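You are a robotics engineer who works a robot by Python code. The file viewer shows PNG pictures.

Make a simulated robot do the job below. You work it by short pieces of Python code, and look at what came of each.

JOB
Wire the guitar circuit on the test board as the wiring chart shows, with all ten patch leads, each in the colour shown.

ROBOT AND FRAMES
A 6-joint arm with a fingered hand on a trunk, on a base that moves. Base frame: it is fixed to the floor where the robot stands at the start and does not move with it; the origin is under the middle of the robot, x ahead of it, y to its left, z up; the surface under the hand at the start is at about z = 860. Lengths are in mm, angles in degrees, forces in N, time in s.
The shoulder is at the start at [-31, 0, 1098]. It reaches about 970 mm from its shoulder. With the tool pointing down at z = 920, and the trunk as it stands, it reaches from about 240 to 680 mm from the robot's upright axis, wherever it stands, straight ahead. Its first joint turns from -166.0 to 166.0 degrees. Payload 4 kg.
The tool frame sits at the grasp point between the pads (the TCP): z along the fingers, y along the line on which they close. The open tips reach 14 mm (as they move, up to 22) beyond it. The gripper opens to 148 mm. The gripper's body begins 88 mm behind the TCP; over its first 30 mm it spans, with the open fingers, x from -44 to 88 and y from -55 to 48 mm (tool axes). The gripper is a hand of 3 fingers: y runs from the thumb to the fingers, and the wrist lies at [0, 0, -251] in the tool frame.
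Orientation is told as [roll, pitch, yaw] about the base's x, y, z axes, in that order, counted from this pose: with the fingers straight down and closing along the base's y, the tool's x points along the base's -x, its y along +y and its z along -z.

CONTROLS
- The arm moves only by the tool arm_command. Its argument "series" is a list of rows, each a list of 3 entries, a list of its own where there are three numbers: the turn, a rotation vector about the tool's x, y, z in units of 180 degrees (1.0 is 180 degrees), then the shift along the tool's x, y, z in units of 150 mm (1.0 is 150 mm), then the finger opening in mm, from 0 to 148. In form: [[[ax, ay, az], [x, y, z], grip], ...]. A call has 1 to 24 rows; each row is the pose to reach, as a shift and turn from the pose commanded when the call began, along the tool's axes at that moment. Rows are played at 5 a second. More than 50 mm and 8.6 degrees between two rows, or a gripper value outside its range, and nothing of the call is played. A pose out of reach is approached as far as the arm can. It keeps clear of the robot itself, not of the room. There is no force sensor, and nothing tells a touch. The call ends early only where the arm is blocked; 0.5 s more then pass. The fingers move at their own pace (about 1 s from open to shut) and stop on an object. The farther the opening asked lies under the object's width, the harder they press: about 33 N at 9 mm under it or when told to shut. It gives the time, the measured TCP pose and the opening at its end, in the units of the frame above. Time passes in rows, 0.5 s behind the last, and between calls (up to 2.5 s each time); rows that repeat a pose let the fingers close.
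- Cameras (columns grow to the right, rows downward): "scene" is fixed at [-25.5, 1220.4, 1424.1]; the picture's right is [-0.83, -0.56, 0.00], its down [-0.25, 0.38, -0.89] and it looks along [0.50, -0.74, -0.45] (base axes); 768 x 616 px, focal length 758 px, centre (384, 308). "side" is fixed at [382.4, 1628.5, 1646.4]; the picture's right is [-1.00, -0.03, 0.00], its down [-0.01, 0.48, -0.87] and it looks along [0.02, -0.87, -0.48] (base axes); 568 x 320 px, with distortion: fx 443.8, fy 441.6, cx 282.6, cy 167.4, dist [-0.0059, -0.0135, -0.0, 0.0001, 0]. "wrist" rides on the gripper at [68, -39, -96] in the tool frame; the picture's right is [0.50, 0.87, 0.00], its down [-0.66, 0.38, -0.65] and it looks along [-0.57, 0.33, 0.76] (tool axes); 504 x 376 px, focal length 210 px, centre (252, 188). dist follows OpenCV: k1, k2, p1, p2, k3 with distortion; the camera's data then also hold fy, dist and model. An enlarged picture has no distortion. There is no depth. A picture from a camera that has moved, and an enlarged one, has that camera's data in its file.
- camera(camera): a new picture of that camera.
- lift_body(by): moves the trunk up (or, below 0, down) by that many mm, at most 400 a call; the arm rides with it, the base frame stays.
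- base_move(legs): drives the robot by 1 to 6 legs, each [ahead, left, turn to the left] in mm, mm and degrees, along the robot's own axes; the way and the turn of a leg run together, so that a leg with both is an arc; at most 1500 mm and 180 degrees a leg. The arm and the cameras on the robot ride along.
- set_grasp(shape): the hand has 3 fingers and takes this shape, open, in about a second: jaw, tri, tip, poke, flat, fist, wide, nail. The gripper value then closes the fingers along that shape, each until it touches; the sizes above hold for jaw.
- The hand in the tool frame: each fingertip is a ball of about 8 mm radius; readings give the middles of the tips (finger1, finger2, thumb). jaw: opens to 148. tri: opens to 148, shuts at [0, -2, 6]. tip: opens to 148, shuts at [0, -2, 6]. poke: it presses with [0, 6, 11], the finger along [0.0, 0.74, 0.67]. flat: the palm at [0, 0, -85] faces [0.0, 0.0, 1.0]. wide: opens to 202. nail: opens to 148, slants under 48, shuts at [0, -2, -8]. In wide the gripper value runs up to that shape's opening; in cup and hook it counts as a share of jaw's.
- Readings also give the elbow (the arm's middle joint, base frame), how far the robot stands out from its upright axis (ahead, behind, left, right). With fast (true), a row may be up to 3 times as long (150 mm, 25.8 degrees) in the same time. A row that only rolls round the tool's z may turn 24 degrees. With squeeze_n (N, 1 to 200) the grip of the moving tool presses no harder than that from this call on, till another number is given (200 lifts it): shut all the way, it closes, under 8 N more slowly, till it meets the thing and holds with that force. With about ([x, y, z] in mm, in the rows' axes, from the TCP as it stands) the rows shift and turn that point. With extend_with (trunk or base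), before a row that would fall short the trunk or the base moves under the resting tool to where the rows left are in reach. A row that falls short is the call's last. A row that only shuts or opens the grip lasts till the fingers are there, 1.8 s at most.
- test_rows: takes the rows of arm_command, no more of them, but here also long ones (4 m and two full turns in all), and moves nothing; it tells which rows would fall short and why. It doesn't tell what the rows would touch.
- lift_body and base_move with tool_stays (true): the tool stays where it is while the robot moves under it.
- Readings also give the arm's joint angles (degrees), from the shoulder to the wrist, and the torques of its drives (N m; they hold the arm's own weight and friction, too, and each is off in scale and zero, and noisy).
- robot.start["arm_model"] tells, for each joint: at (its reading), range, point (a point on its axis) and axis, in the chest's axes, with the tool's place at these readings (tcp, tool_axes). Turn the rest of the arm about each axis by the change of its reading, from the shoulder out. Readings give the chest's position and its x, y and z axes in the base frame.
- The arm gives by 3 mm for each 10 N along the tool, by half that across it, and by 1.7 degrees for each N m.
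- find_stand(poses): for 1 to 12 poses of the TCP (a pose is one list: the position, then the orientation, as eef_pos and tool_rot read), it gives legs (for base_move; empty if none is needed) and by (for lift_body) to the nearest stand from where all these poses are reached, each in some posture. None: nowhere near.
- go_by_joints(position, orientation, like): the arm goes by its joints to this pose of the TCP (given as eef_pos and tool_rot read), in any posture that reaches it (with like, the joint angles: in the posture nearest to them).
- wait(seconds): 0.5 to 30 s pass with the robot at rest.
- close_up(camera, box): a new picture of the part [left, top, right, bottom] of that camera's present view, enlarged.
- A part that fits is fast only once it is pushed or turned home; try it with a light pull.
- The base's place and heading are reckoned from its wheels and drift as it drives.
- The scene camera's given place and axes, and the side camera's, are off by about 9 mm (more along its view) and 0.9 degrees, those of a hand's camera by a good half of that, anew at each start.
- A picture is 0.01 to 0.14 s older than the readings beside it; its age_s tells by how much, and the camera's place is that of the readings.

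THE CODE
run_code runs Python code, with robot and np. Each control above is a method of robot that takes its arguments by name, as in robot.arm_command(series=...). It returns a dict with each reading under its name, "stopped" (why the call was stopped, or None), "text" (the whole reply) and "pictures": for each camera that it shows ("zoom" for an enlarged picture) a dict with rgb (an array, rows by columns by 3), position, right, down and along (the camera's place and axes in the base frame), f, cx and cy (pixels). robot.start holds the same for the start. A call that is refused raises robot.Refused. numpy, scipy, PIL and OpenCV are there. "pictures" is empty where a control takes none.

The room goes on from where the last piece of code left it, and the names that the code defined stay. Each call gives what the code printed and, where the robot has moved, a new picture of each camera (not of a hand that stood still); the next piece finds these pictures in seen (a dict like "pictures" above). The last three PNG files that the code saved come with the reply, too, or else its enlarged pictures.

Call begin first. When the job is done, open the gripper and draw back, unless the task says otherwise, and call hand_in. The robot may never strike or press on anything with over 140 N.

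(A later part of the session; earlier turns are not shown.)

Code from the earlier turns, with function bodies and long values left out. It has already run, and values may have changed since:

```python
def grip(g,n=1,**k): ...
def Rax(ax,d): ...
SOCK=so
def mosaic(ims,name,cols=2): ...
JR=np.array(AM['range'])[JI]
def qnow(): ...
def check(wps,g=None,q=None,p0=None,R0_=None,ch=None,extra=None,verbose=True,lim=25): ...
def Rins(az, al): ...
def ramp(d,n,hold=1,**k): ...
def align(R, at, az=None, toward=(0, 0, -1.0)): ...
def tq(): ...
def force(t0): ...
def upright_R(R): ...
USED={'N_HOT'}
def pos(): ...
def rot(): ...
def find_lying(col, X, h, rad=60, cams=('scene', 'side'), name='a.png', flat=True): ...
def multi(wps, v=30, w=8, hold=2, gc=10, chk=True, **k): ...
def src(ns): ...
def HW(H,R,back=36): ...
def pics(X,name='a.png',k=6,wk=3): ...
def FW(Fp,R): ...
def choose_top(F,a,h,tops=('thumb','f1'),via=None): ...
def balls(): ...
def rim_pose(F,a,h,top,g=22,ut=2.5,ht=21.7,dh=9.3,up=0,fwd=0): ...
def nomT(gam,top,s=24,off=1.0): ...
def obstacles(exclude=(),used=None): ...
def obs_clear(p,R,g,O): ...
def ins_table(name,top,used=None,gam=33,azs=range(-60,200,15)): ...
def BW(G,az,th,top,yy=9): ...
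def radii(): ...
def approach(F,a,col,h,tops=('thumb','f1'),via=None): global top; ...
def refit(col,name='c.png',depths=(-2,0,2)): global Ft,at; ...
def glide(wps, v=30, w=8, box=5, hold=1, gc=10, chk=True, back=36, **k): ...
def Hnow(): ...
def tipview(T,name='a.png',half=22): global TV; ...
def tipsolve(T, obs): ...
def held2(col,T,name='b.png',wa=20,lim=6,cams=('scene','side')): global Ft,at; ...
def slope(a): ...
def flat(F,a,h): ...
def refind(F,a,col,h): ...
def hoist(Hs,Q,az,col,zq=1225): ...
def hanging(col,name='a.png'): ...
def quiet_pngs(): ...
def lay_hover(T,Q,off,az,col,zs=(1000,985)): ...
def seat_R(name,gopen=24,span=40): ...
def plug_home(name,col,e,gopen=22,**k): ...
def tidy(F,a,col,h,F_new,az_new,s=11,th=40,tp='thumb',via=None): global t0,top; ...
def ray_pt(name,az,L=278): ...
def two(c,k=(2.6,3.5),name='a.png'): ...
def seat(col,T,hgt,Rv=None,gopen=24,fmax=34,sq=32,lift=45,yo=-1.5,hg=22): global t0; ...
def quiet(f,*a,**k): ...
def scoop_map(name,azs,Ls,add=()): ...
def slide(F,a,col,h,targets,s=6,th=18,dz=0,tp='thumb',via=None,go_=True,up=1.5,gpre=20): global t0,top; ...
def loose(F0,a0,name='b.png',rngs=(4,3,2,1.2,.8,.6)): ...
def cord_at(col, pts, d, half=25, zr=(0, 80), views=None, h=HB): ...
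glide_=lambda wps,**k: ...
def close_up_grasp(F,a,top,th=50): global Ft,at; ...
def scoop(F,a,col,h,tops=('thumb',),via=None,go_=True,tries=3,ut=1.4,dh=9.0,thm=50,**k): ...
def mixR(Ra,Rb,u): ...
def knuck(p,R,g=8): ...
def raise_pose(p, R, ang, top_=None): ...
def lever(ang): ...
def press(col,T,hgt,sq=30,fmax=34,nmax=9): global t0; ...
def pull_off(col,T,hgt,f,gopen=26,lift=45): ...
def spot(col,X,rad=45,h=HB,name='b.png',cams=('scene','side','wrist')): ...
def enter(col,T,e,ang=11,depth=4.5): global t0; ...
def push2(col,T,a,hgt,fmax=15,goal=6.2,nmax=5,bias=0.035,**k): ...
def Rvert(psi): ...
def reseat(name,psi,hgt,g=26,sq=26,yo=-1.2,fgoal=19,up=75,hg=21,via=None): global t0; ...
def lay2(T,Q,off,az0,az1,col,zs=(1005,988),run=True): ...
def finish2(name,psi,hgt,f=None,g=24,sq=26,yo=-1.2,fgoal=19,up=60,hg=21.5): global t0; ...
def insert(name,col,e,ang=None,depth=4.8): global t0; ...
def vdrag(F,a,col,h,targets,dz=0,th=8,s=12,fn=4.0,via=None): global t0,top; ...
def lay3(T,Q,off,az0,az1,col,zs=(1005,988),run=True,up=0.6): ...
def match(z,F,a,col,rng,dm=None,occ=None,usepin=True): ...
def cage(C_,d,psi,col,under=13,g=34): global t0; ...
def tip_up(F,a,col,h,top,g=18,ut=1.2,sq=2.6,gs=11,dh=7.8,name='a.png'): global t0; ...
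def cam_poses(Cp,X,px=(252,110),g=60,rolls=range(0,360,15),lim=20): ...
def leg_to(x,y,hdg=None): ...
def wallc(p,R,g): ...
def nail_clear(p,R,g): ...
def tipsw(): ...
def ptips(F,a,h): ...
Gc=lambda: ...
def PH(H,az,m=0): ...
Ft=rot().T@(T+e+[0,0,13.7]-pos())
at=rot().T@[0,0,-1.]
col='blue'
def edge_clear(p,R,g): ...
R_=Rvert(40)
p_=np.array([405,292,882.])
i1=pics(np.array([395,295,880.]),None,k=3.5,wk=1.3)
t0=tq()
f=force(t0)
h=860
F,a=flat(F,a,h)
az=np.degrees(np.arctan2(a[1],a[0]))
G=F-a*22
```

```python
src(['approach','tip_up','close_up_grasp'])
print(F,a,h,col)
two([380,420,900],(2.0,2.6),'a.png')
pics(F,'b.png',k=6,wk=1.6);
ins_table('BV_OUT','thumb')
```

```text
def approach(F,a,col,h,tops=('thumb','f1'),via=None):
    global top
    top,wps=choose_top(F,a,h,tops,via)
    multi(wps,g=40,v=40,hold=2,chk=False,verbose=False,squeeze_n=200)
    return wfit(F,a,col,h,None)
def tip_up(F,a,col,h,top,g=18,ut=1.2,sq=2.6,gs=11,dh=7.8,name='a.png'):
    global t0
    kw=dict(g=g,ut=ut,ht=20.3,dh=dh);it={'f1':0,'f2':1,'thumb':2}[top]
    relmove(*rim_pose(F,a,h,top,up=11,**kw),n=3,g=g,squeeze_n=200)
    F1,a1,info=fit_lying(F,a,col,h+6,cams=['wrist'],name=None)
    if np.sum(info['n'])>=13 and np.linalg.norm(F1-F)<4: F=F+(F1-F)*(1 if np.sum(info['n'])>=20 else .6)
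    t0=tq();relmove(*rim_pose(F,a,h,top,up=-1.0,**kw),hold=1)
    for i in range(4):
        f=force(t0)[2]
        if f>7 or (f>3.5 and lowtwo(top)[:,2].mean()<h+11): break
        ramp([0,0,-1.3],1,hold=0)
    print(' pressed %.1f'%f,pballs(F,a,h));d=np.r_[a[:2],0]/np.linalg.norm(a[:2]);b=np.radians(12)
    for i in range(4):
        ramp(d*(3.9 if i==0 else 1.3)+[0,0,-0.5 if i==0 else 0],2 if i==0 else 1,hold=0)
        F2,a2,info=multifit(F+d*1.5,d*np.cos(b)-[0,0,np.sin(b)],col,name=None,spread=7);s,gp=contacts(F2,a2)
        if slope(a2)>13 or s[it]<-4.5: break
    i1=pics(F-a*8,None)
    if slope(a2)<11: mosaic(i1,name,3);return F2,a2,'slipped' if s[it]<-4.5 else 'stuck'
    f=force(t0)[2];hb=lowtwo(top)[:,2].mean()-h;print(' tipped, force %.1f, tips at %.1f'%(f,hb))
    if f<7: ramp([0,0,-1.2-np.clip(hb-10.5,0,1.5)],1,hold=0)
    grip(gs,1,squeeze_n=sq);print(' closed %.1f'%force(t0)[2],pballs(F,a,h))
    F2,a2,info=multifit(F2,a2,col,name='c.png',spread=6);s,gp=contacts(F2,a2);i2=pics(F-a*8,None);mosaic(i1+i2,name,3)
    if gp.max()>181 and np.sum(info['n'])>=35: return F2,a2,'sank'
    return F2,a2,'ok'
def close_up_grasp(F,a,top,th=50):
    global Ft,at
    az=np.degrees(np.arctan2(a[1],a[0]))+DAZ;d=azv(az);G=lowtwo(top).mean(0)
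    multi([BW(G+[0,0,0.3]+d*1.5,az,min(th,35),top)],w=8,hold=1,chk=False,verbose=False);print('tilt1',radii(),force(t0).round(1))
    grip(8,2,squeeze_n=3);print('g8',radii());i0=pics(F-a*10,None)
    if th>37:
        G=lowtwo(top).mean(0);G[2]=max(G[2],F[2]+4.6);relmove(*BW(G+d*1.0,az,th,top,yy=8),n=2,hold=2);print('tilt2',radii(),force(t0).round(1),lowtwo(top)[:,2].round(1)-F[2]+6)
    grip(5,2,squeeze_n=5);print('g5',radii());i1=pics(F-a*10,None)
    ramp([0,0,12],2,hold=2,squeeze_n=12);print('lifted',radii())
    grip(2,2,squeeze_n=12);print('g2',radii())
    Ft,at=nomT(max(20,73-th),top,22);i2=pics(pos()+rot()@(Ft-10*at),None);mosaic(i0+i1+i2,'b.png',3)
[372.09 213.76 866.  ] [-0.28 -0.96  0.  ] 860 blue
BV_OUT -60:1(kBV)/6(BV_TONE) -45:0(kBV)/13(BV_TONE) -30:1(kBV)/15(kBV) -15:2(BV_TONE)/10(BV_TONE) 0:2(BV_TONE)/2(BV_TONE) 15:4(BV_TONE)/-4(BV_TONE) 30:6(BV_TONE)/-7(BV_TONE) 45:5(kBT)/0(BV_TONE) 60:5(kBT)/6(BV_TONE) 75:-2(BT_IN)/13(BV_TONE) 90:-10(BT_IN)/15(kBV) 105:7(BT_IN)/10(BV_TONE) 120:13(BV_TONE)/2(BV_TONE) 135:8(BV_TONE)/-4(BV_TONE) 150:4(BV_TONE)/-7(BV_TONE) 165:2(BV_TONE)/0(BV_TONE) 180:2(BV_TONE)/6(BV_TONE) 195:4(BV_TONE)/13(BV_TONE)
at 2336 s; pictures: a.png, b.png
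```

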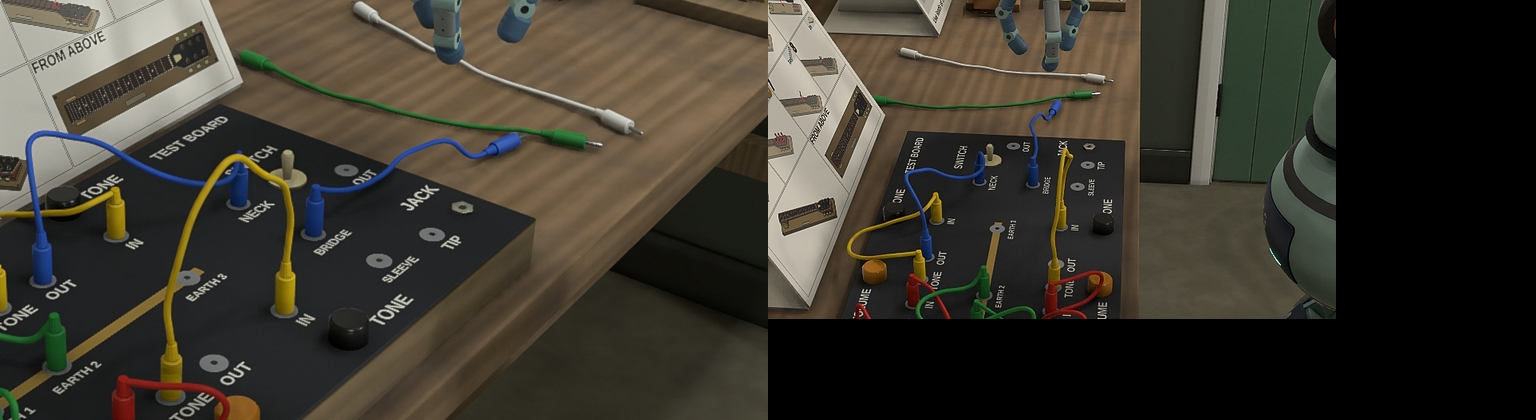

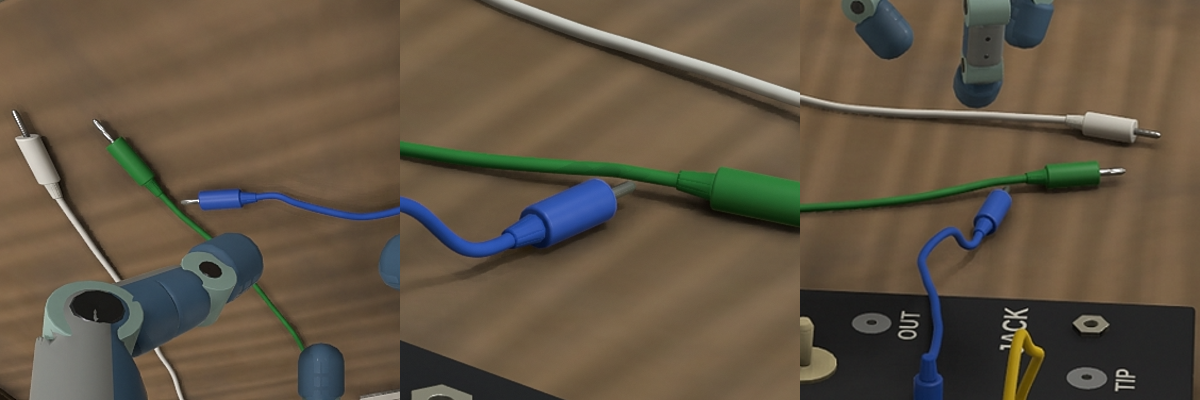

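```python
print(qnow().round(0),JR)
tp,wps=choose_top(F,a,h,('thumb',),None)
Ft_,at_=nomT(29,'thumb',22);T=SOCK['BV_OUT']
G=F-a*22;G[2]=h+12
def Ri_(psi): return align(Rins(psi,29),at_,psi)
wl=wps+[rim_pose(F,a,h,'thumb'),BW(G,-106,44,'thumb'),(np.array([385,290,1020.]),Rvert(74)),(np.array([440,450,1060.]),Rvert(110)),(np.array([440,560,1060.]),Rvert(160)),(np.array([420,620,1000.]),Rvert(195)),(T+[0,0,25]-Ri_(195)@Ft_,Ri_(195)),(T+[0,0,5]-Ri_(195)@Ft_,Ri_(195)),(T+[0,0,28],Rvert(195))]
ok,c,q=check(wl,g=10);print(ok)
print(Rvert(74).round(2),BW(G,-106,0,'thumb')[1].round(2))
```

```text
[ 17.   4. 121.   4.  46. -59.] [[-164.  164.]
 [ -84.  118.]
 [   2.  147.]
 [-164.  164.]
 [-115.  115.]
 [-172.  172.]]
top thumb [ 15.  19. 125. -28.  31. -63.]
0 q [ 20.   7. 122.  -8.  43. -71.]  {}
1 q [ 15.  14. 125. -24.  36. -68.]  {}
2 q [ 15.  19. 125. -28.  31. -63.]  {'table': 3}
3 q [ -0.  28. 122. -57.  53. -25.]  {'table': 3}
4 q [ 18.   1. 120.   3.  51. -93.]  {}
5 q [  -7.    4.  109.   -1.   59. -102.]  {}
6 q [ -22.    8.  103.   -4.   61. -136.]  {}
7 q [ -30.   13.  107.   -6.   52. -161.]  {}
8 q [ -29.   32.   90.    3.   78. -166.]  {}
9 q [ -29.   34.   90.    3.   76. -166.]  {'board': 6}
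10 q [ -34.   17.  117.   -8.   39. -155.]  {'knobs': 24, 'board': 8}
True
[[-0.96  0.28  0.  ]
 [ 0.28  0.96  0.  ]
 [ 0.    0.   -1.  ]] [[-0.96  0.28  0.  ]
 [ 0.28  0.96  0.  ]
 [ 0.    0.   -1.  ]]
at 2336 s; pictures: none, as the robot has not moved
```

```python
F,a=approach(F,a,col,h,('thumb',),None)
print(F,a)
pics(F,'a.png',k=6,wk=3);
```

```text
top thumb [ 15.  19. 125. -28.  31. -63.]
fit F [373.3  212.79 866.01] a [-0.28 -0.96 -0.  ] [[28, 16, 0, 0]] 0.13
[373.3  212.79 866.01] [-0.28 -0.96 -0.  ]
at 2338 s; pictures: scene, wrist, side, a.png
```

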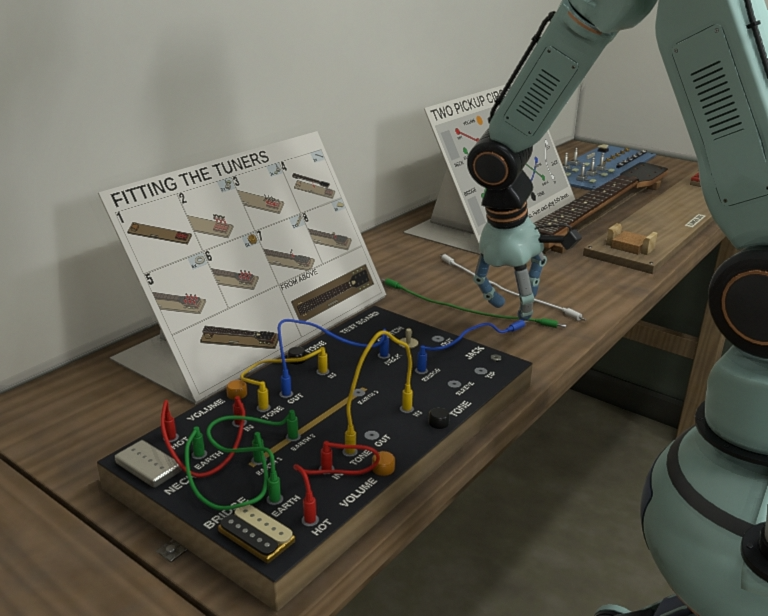

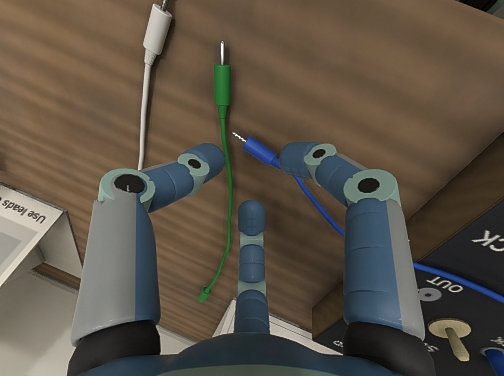

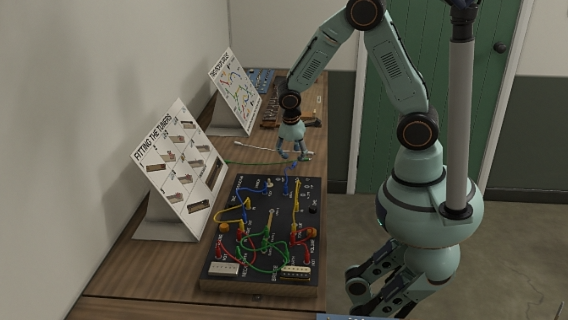

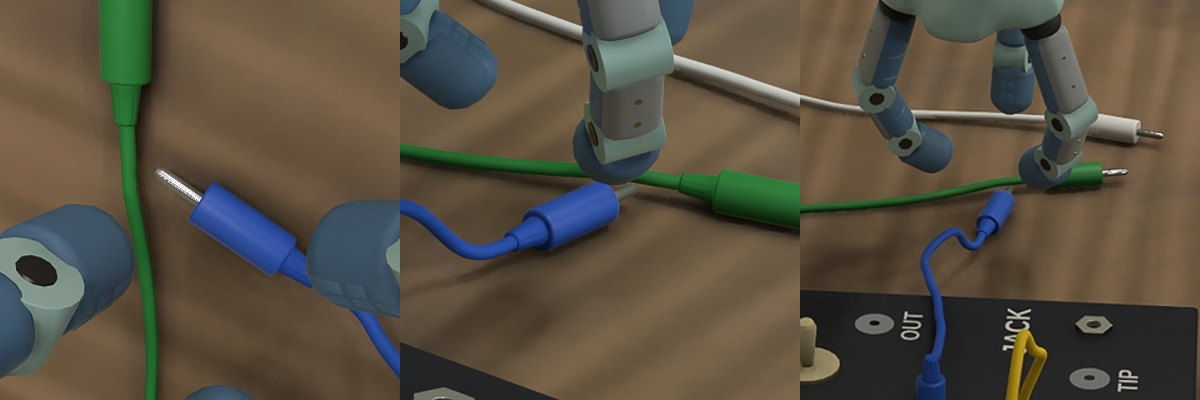

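```python
F,a,ok=scoop(F,a,col,h,thm=45,dh=9.3,go_=False,tries=1);print(ok,Ft,at,radii())
```

```text
fit F [372.18 213.11 866.  ] a [-0.28 -0.96 -0.  ] [[18, 5, 0, 0]] 0.07
 pressed 7.2 [[-25.9, -17.8, 11.5], [-26.1, 18.5, 13.5], [1.8, 1.2, 20.6]]
F [371.2 211.5 865.9] slope 17.4 az -106.7 [[24, 12, 0, 0], [7, 8, 0, 0], [6, 5, 0, 0]] 0.19
  s [22.8 23.9 -0.7] dist [18.9 17.8 13.6] gaps [ 92. 103. 165.] angle to tool 55 r [17.3 16.5 16.7]
 tipped, force 6.5, tips at 10.5
 closed 10.2 [[-19.7, -15.7, 10.6], [-20.9, 15.8, 11.0], [6.8, -0.5, 19.5]]
F [373.8 211.4 863.8] slope 22.2 az -101.0 [[19, 7, 0, 0], [5, 8, 0, 0], [15, 9, 0, 0]] 0.2
  s [23.4 21.9  1. ] dist [15.8 15.9 16.8] gaps [104.  88. 168.] angle to tool 50 r [14.6 15.1 16.2]
try 0 ok
tilt 45
tilt1 [14.6 15.  14. ] [ 1.1  0.7 -0.6]
g8 [14.3 15.  12.5]
tilt2 [13.5 15.  12.5] [ 1.8  0.5 -1.9] [12.6 12. ]
g5 [13.5 14.3 11.5]
lifted [12.1 13.3  9.6]
g2 [12.1 13.3  9. ]
F [373. 211. 884.] slope 15.8 az -105.8 [[8, 9, 0, 0], [0, 3, 0, 0], [0, 4, 0, 0]] 0.12
  s [19.8 20.6 10. ] dist [14.3 15.  13.1] gaps [105. 106. 149.] angle to tool 29 r [12.1 13.3  9. ]
fit not used
True [ 0.   -3.71 24.26] [ 0.   -0.47  0.88] [12.1 13.3  9. ]
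at 2348 s; pictures: scene, wrist, side, a.png, b.png, c.png
```

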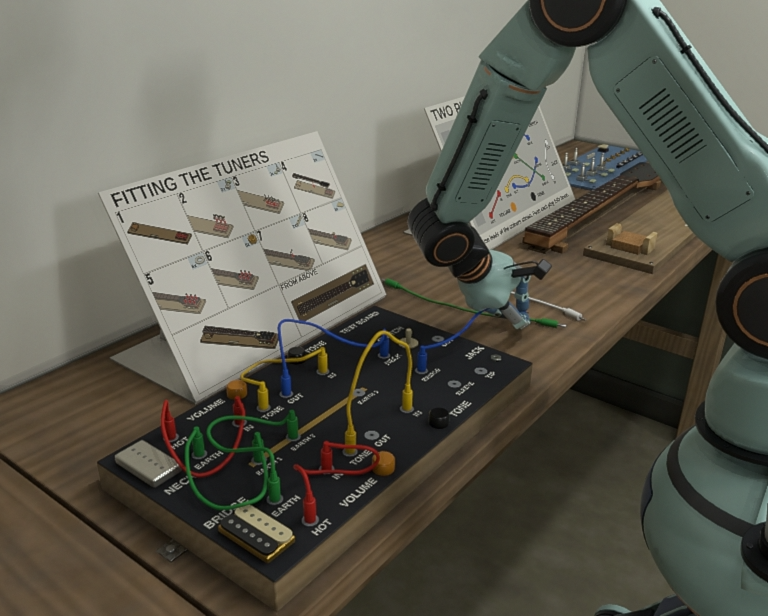

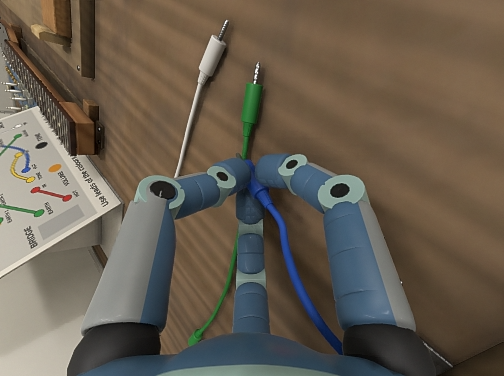

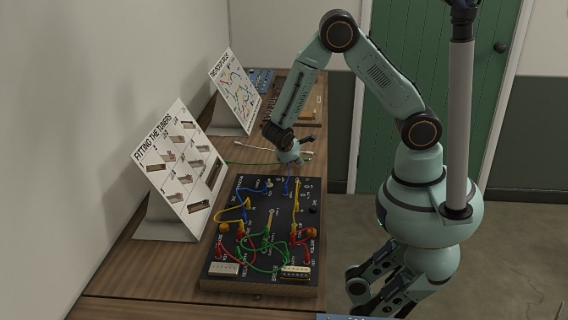

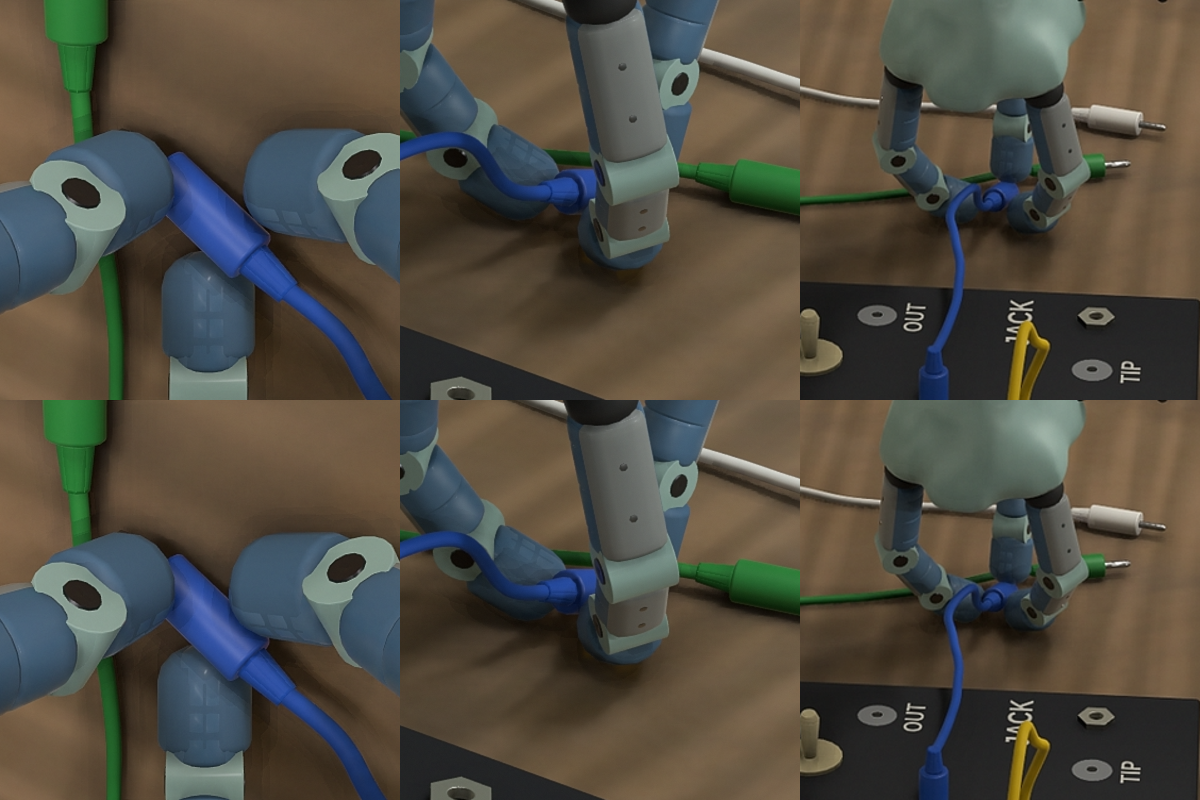

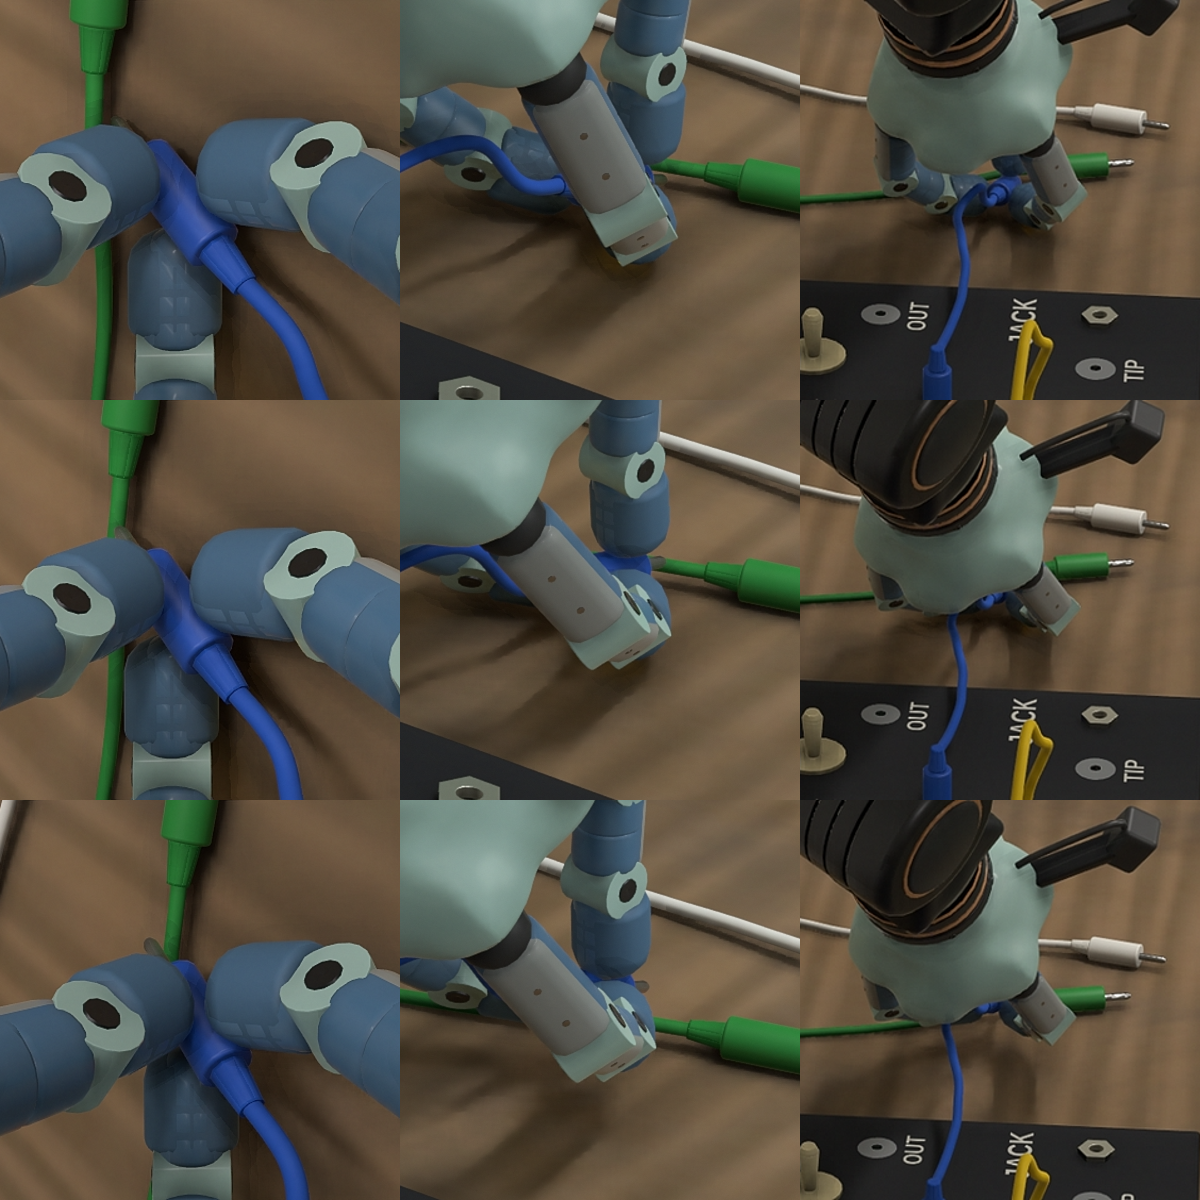

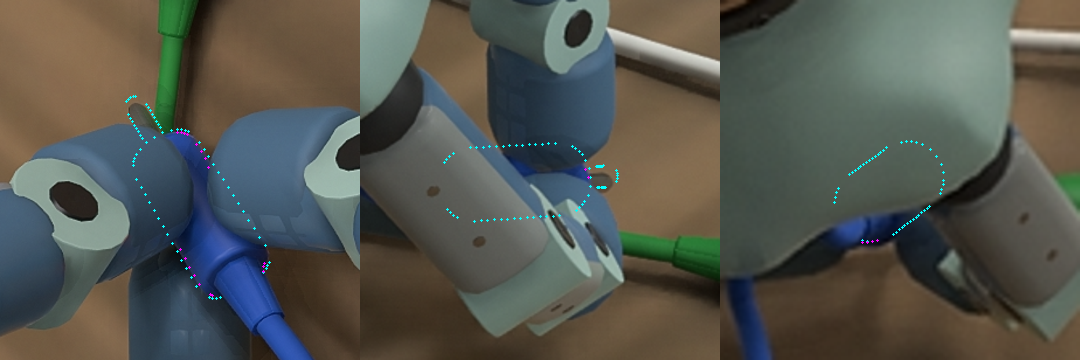

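```python
H0=Hnow();R_=rot();Rv=upright_R(R_);print(H0)
glide([HW(H0+[2,12,18],R_),HW([392,300,965],mixR(R_,Rv,.6)),HW([400,330,1000],Rv)],v=14,w=7,box=2,squeeze_n=12)
print(radii());refit(col);two(Hnow(),(2.4,3),'a.png')
```

```text
[381.8  241.98 889.44]
[11.1 11.9  9.1]
F [394.6 312.4 971.4] slope 63.8 az -98.8 [[7, 7, 0, 0], [2, 5, 0, 0], [0, 7, 0, 0]] 0.23
  s [21.3 19.8 13.2] dist [12.7 13.7 15.2] gaps [104. 103. 153.] angle to tool 26 r [11.1 11.9  9.1]
at 2351 s; pictures: scene, wrist, side, c.png, a.png
```

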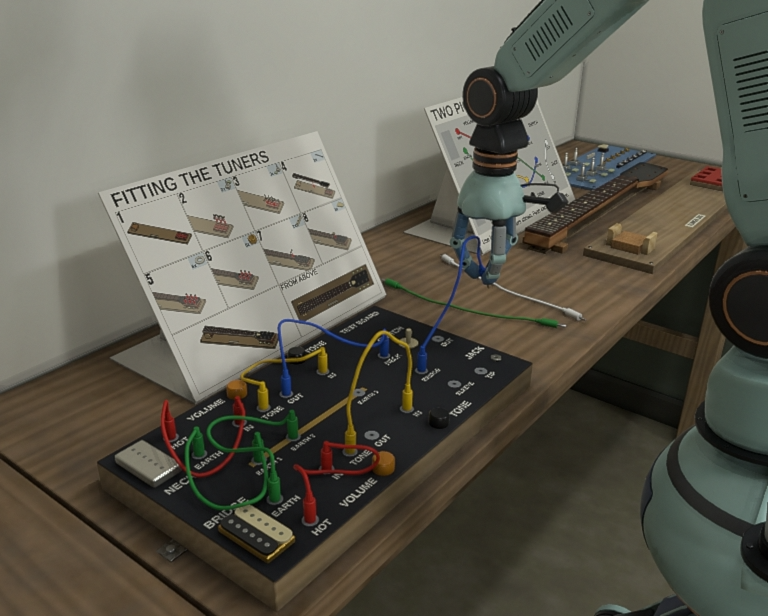

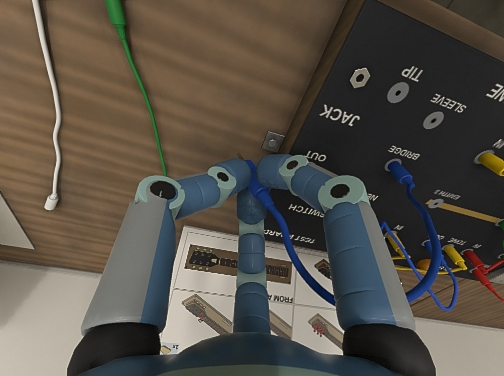

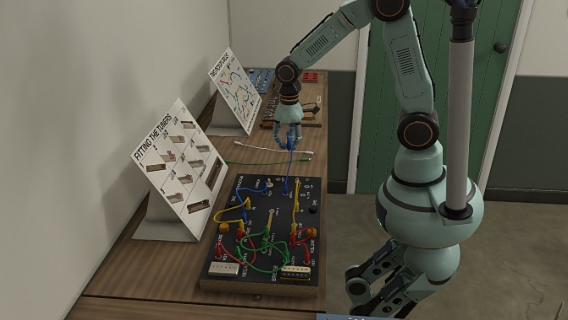

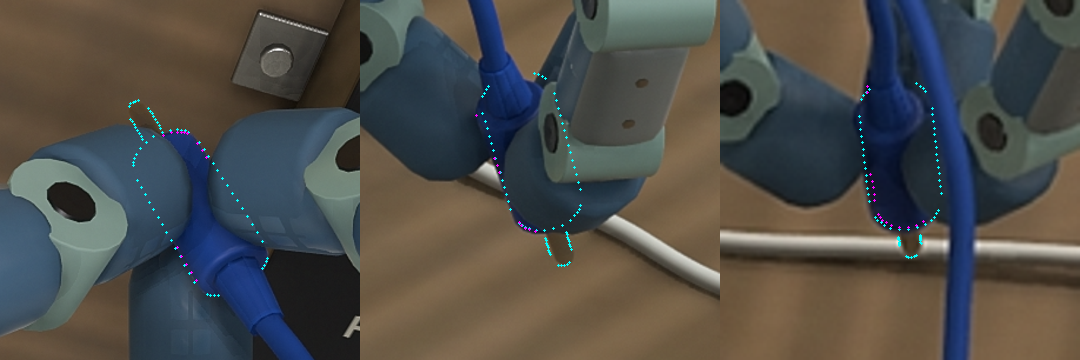

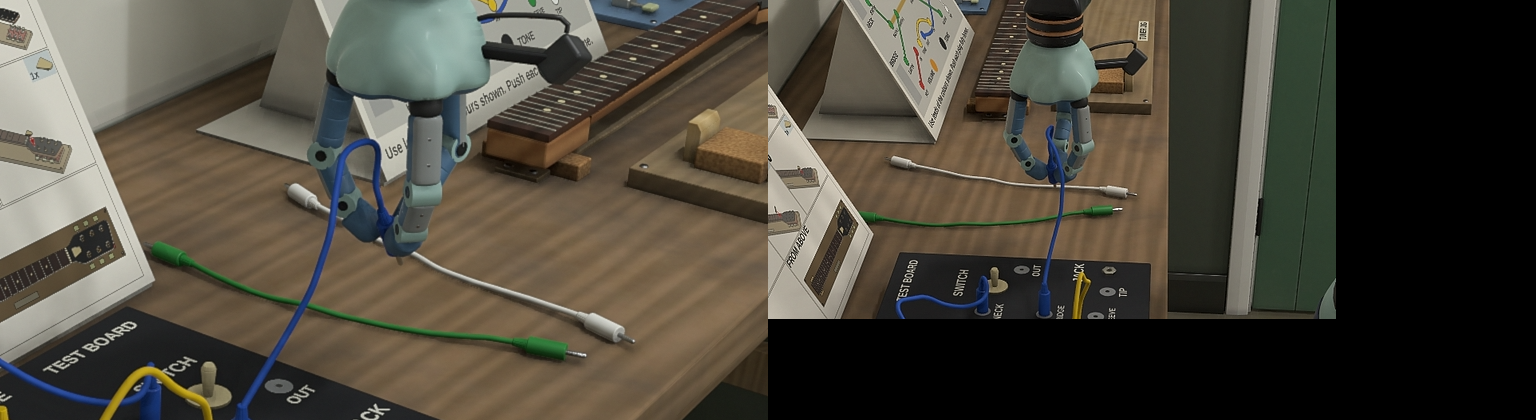

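```python
def Rz_(psi,Rb=Rv,p0=74): return Rax('z',psi-p0)@Rb
t0=tq()
glide([HW([415,380,1045],Rz_(82)),HW([440,450,1075],Rz_(110)),HW([445,520,1075],Rz_(150)),HW([435,580,1050],Rz_(180))],v=16,w=7,box=2,squeeze_n=12)
print(radii(),qnow().round(0));refit(col);two([400,570,1000],(2.4,3),'a.png')
```

```text
[11.1 11.9  9.4] [ -24.   11.  103.   -4.   58. -153.]
F [ 448.1  583.9 1016.3] slope 60.3 az 6.2 [[3, 5, 0, 0], [3, 2, 0, 0], [2, 6, 0, 0]] 0.09
  s [22.  20.6 11.3] dist [13.2 12.5 16.1] gaps [102.  89. 169.] angle to tool 30 r [11.1 11.9  9.4]
fit not used
at 2356 s; pictures: scene, wrist, side, c.png, a.png
```

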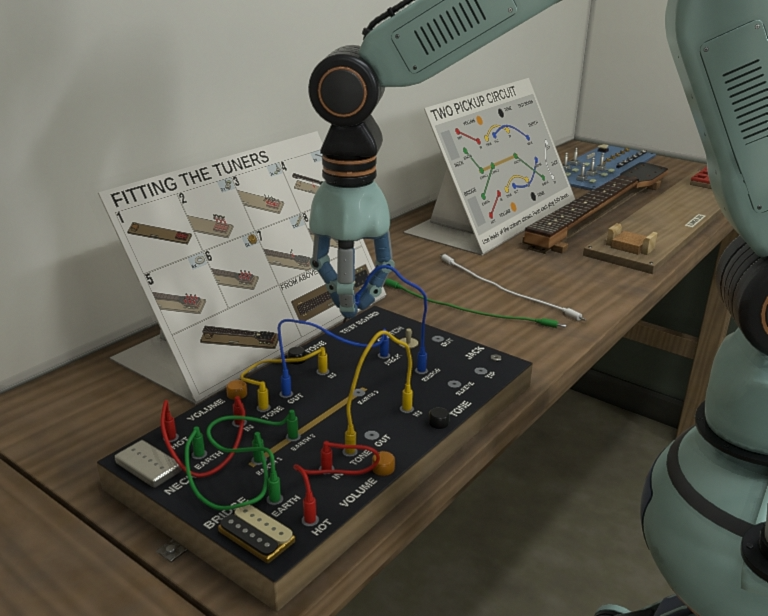

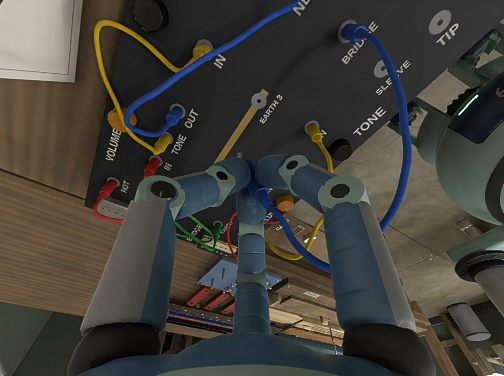

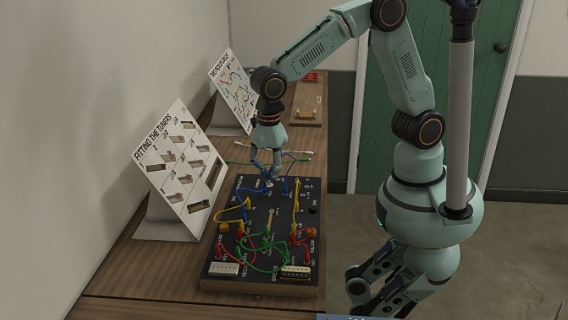

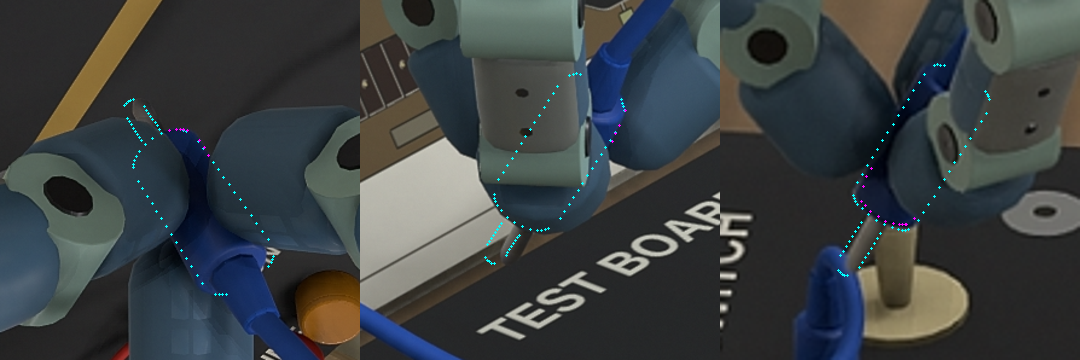

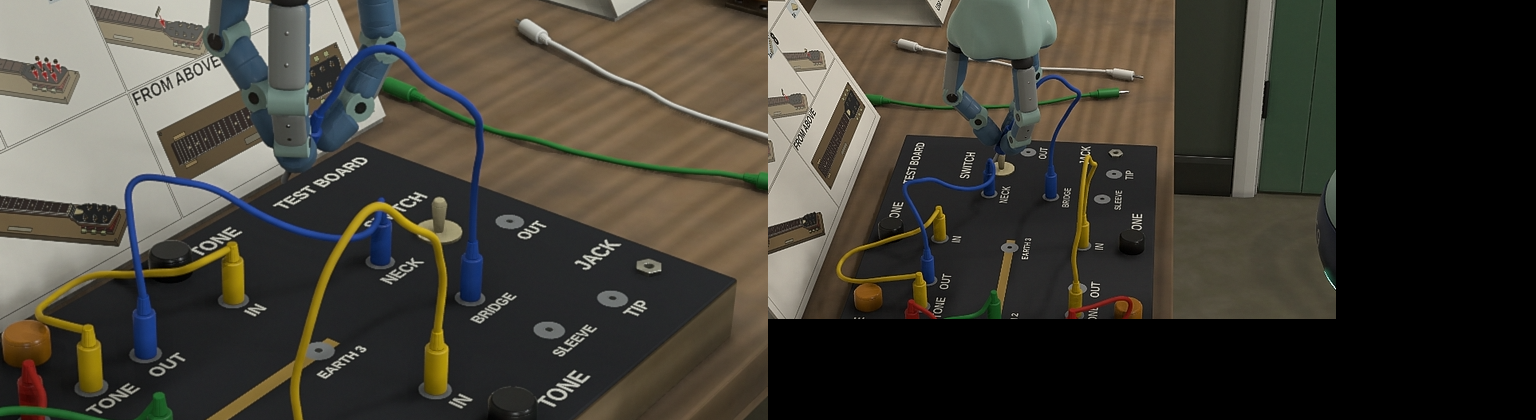

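```python
T=SOCK['BV_OUT'];Rv1=Rz_(190);Ri=align(Rv1,at,190)
print({k:round(v) for k,v in obs_clear(*FW(T+[0,0,5],Ri),8,obstacles(['BV_OUT'])).items() if v<15})
t0=tq()
glide([FW(T+[55,-20,85],mixR(Rv1,Ri,.4)),FW(T+[38,-6,50],mixR(Rv1,Ri,.9)),FW(T+[22,-2,36],Ri)],v=12,w=6,box=2,squeeze_n=12)
print(radii(),qnow().round(0));refit(col);two([385,590,960],(3,4),'a.png')
```

```text
{'BV_TONE': 3}
[11.1 11.9  9.4] [ -27.   31.   89.    4.   77. -156.]
F [394.  630.2 934.9] slope 87.7 az 144.0 [[0, 4, 0, 0], [8, 8, 0, 0], [1, 7, 0, 0]] 0.16
  s [21.5 19.4 12.2] dist [12.1 13.6 17.1] gaps [ 97.  92. 171.] angle to tool 25 r [11.1 11.9  9.4]
at 2358 s; pictures: scene, wrist, side, c.png, a.png
```

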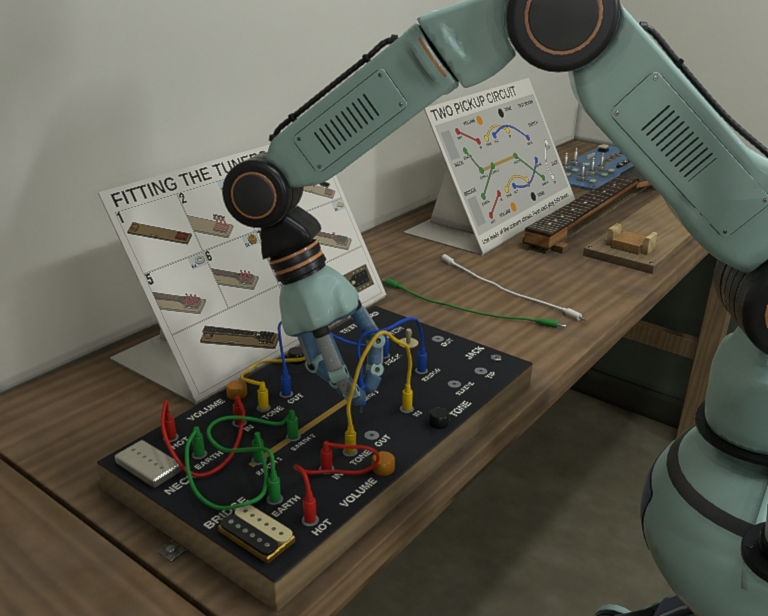

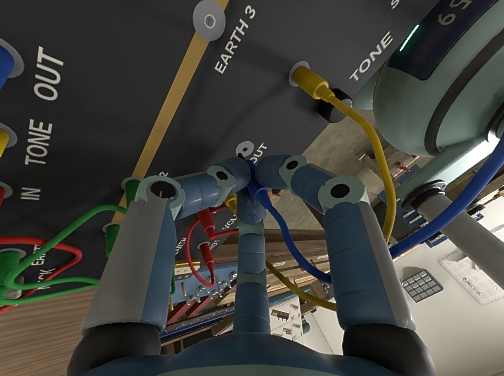

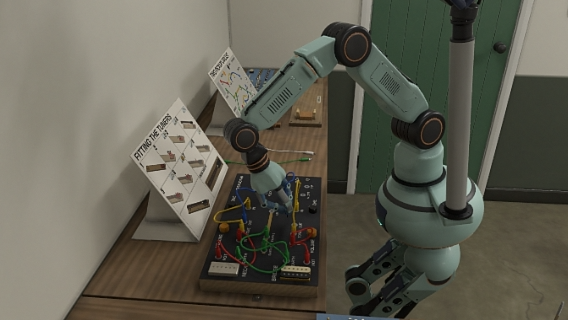

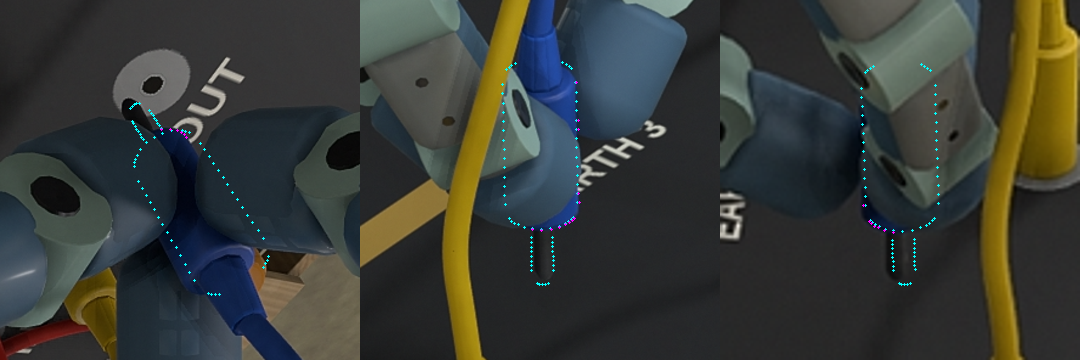

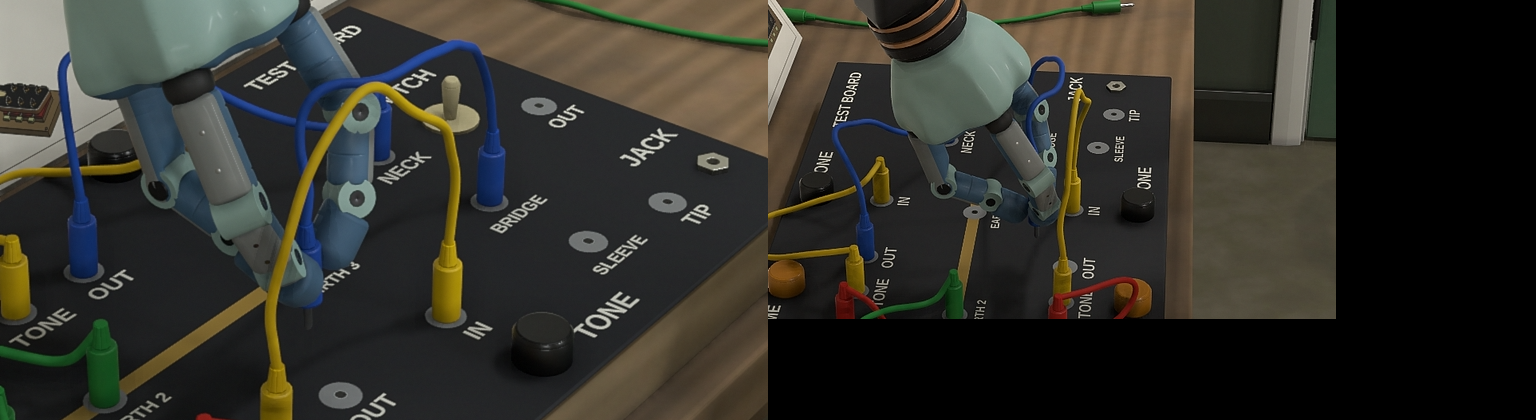

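```python
t0=tq()
glide([FW(T+[10,-1,29],Ri),FW(T+[2,0,24],Ri)],v=6,w=6,box=1,squeeze_n=12)
print(radii(),force(t0).round(1));two([385,620,950],(4,5),'a.png');F,a,e,ok=held2(col,T,name='b.png',wa=6,cams=('scene','side','wrist'));print(e,ok)
```

```text
[11.8 13.3  8.6] [0.5 0.3 1.3]
tip-hole [ 0.4 -0.4 10.6] a [-0.15  0.05 -0.99] [ 3  6 16] 0.22 sd [0.35 0.44 0.16] shift [1.7 0.1 0.4] POOR
[ 0.25 -0.96 10.  ] False
at 2360 s; pictures: scene, wrist, side, a.png, b.png
```

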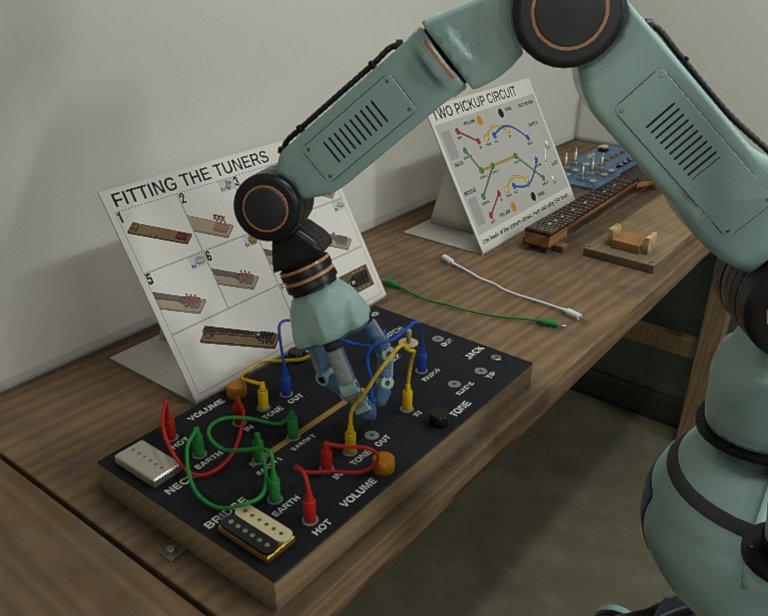

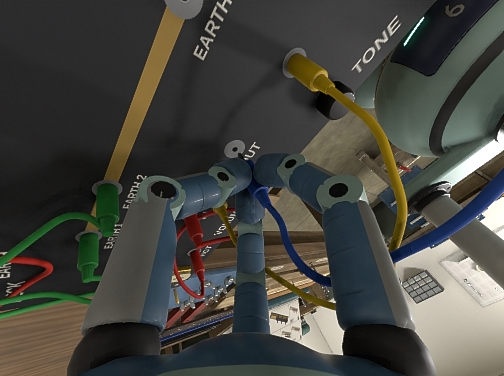

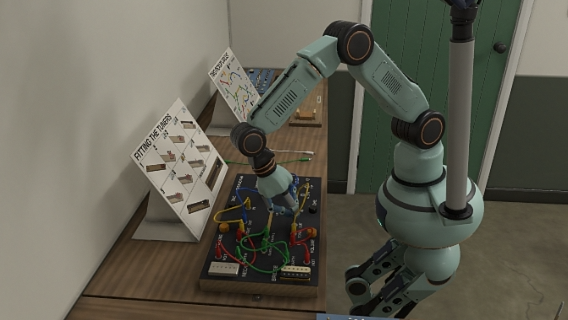

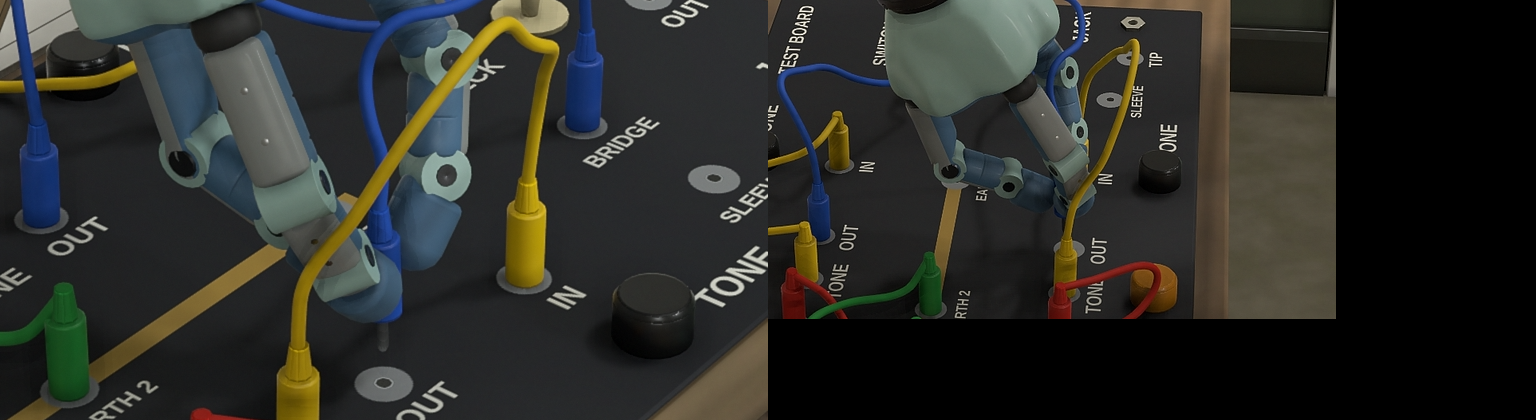

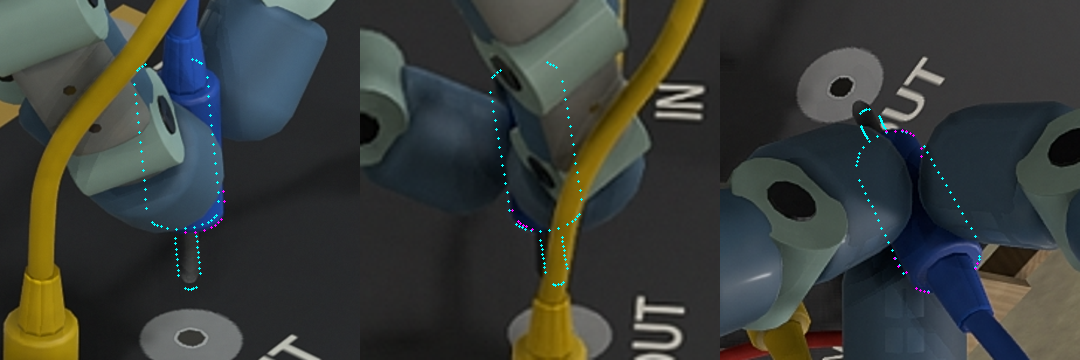

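```python
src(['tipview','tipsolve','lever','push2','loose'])
tipview(T,half=16)
```

```text
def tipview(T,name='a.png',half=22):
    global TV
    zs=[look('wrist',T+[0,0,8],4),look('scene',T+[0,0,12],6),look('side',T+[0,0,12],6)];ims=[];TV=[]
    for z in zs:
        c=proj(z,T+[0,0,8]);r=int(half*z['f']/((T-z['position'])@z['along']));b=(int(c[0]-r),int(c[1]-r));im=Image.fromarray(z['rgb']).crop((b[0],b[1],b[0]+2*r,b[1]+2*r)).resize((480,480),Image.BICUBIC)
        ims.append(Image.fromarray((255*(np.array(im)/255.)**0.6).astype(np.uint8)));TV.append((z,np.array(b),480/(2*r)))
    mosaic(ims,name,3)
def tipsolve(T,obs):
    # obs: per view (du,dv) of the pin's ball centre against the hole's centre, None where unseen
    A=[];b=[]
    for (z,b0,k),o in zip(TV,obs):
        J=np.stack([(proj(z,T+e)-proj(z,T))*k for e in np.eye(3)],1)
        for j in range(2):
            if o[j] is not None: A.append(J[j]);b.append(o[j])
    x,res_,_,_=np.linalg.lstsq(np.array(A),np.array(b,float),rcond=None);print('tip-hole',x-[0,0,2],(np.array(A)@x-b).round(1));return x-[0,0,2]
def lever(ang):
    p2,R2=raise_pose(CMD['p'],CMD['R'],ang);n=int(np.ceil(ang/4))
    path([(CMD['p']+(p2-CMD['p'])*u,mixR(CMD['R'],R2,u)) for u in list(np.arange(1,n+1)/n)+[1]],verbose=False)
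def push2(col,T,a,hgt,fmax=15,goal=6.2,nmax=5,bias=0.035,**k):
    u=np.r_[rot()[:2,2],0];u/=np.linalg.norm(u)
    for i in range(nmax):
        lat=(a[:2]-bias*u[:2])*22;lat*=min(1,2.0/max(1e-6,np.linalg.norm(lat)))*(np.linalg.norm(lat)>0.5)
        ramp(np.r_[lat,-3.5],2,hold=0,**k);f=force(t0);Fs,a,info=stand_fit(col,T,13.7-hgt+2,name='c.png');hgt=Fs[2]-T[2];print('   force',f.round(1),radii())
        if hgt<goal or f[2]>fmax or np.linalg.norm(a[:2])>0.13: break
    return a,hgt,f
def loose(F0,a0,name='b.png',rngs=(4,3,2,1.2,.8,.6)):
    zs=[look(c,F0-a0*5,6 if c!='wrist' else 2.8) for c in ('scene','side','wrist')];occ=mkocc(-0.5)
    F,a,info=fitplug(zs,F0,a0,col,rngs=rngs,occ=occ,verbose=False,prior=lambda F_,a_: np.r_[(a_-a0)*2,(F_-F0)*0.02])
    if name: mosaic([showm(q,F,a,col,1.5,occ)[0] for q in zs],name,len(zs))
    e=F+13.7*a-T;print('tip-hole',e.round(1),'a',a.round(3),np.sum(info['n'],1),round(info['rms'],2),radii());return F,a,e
at 2360 s; pictures: a.png
```

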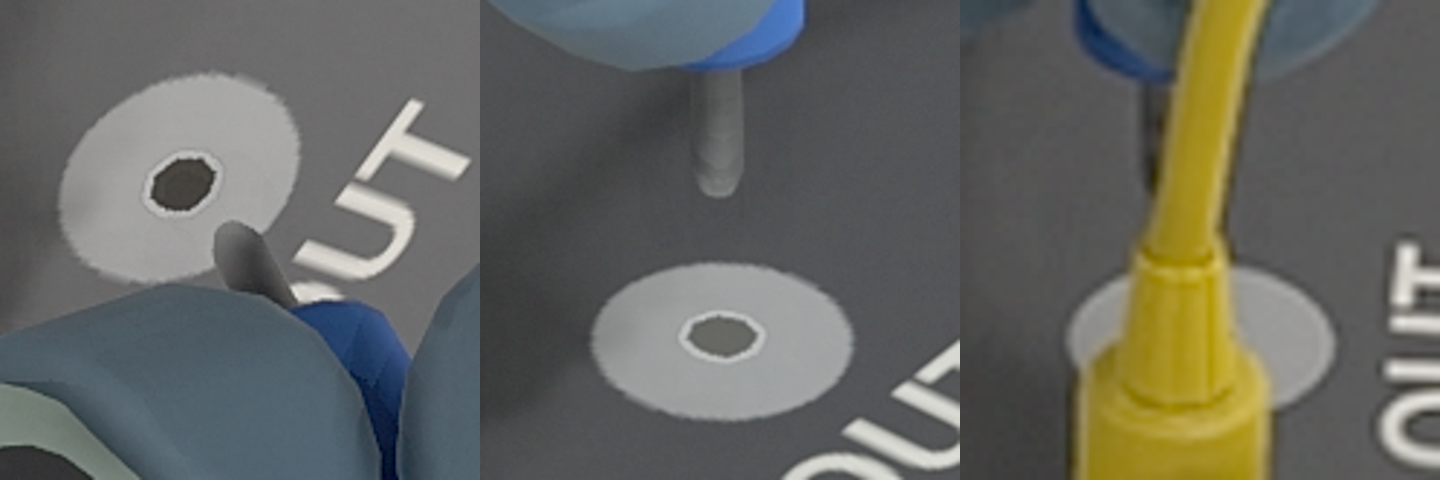

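```python
e=tipsolve(T,[(240-183,250-184),(717-722,170-337),(1166-1200,None)])
ramp(np.array([0,0,3.5])-e,3,hold=2);print(radii(),force(t0).round(1));tipview(T,half=16)
```

```text
tip-hole [ 2.17 -2.49  9.26] [-3.3 -0.6  0.4 -1.8  3. ]
[11.8 13.3  8.6] [0.4 0.2 1.7]
at 2361 s; pictures: scene, wrist, side, a.png
```

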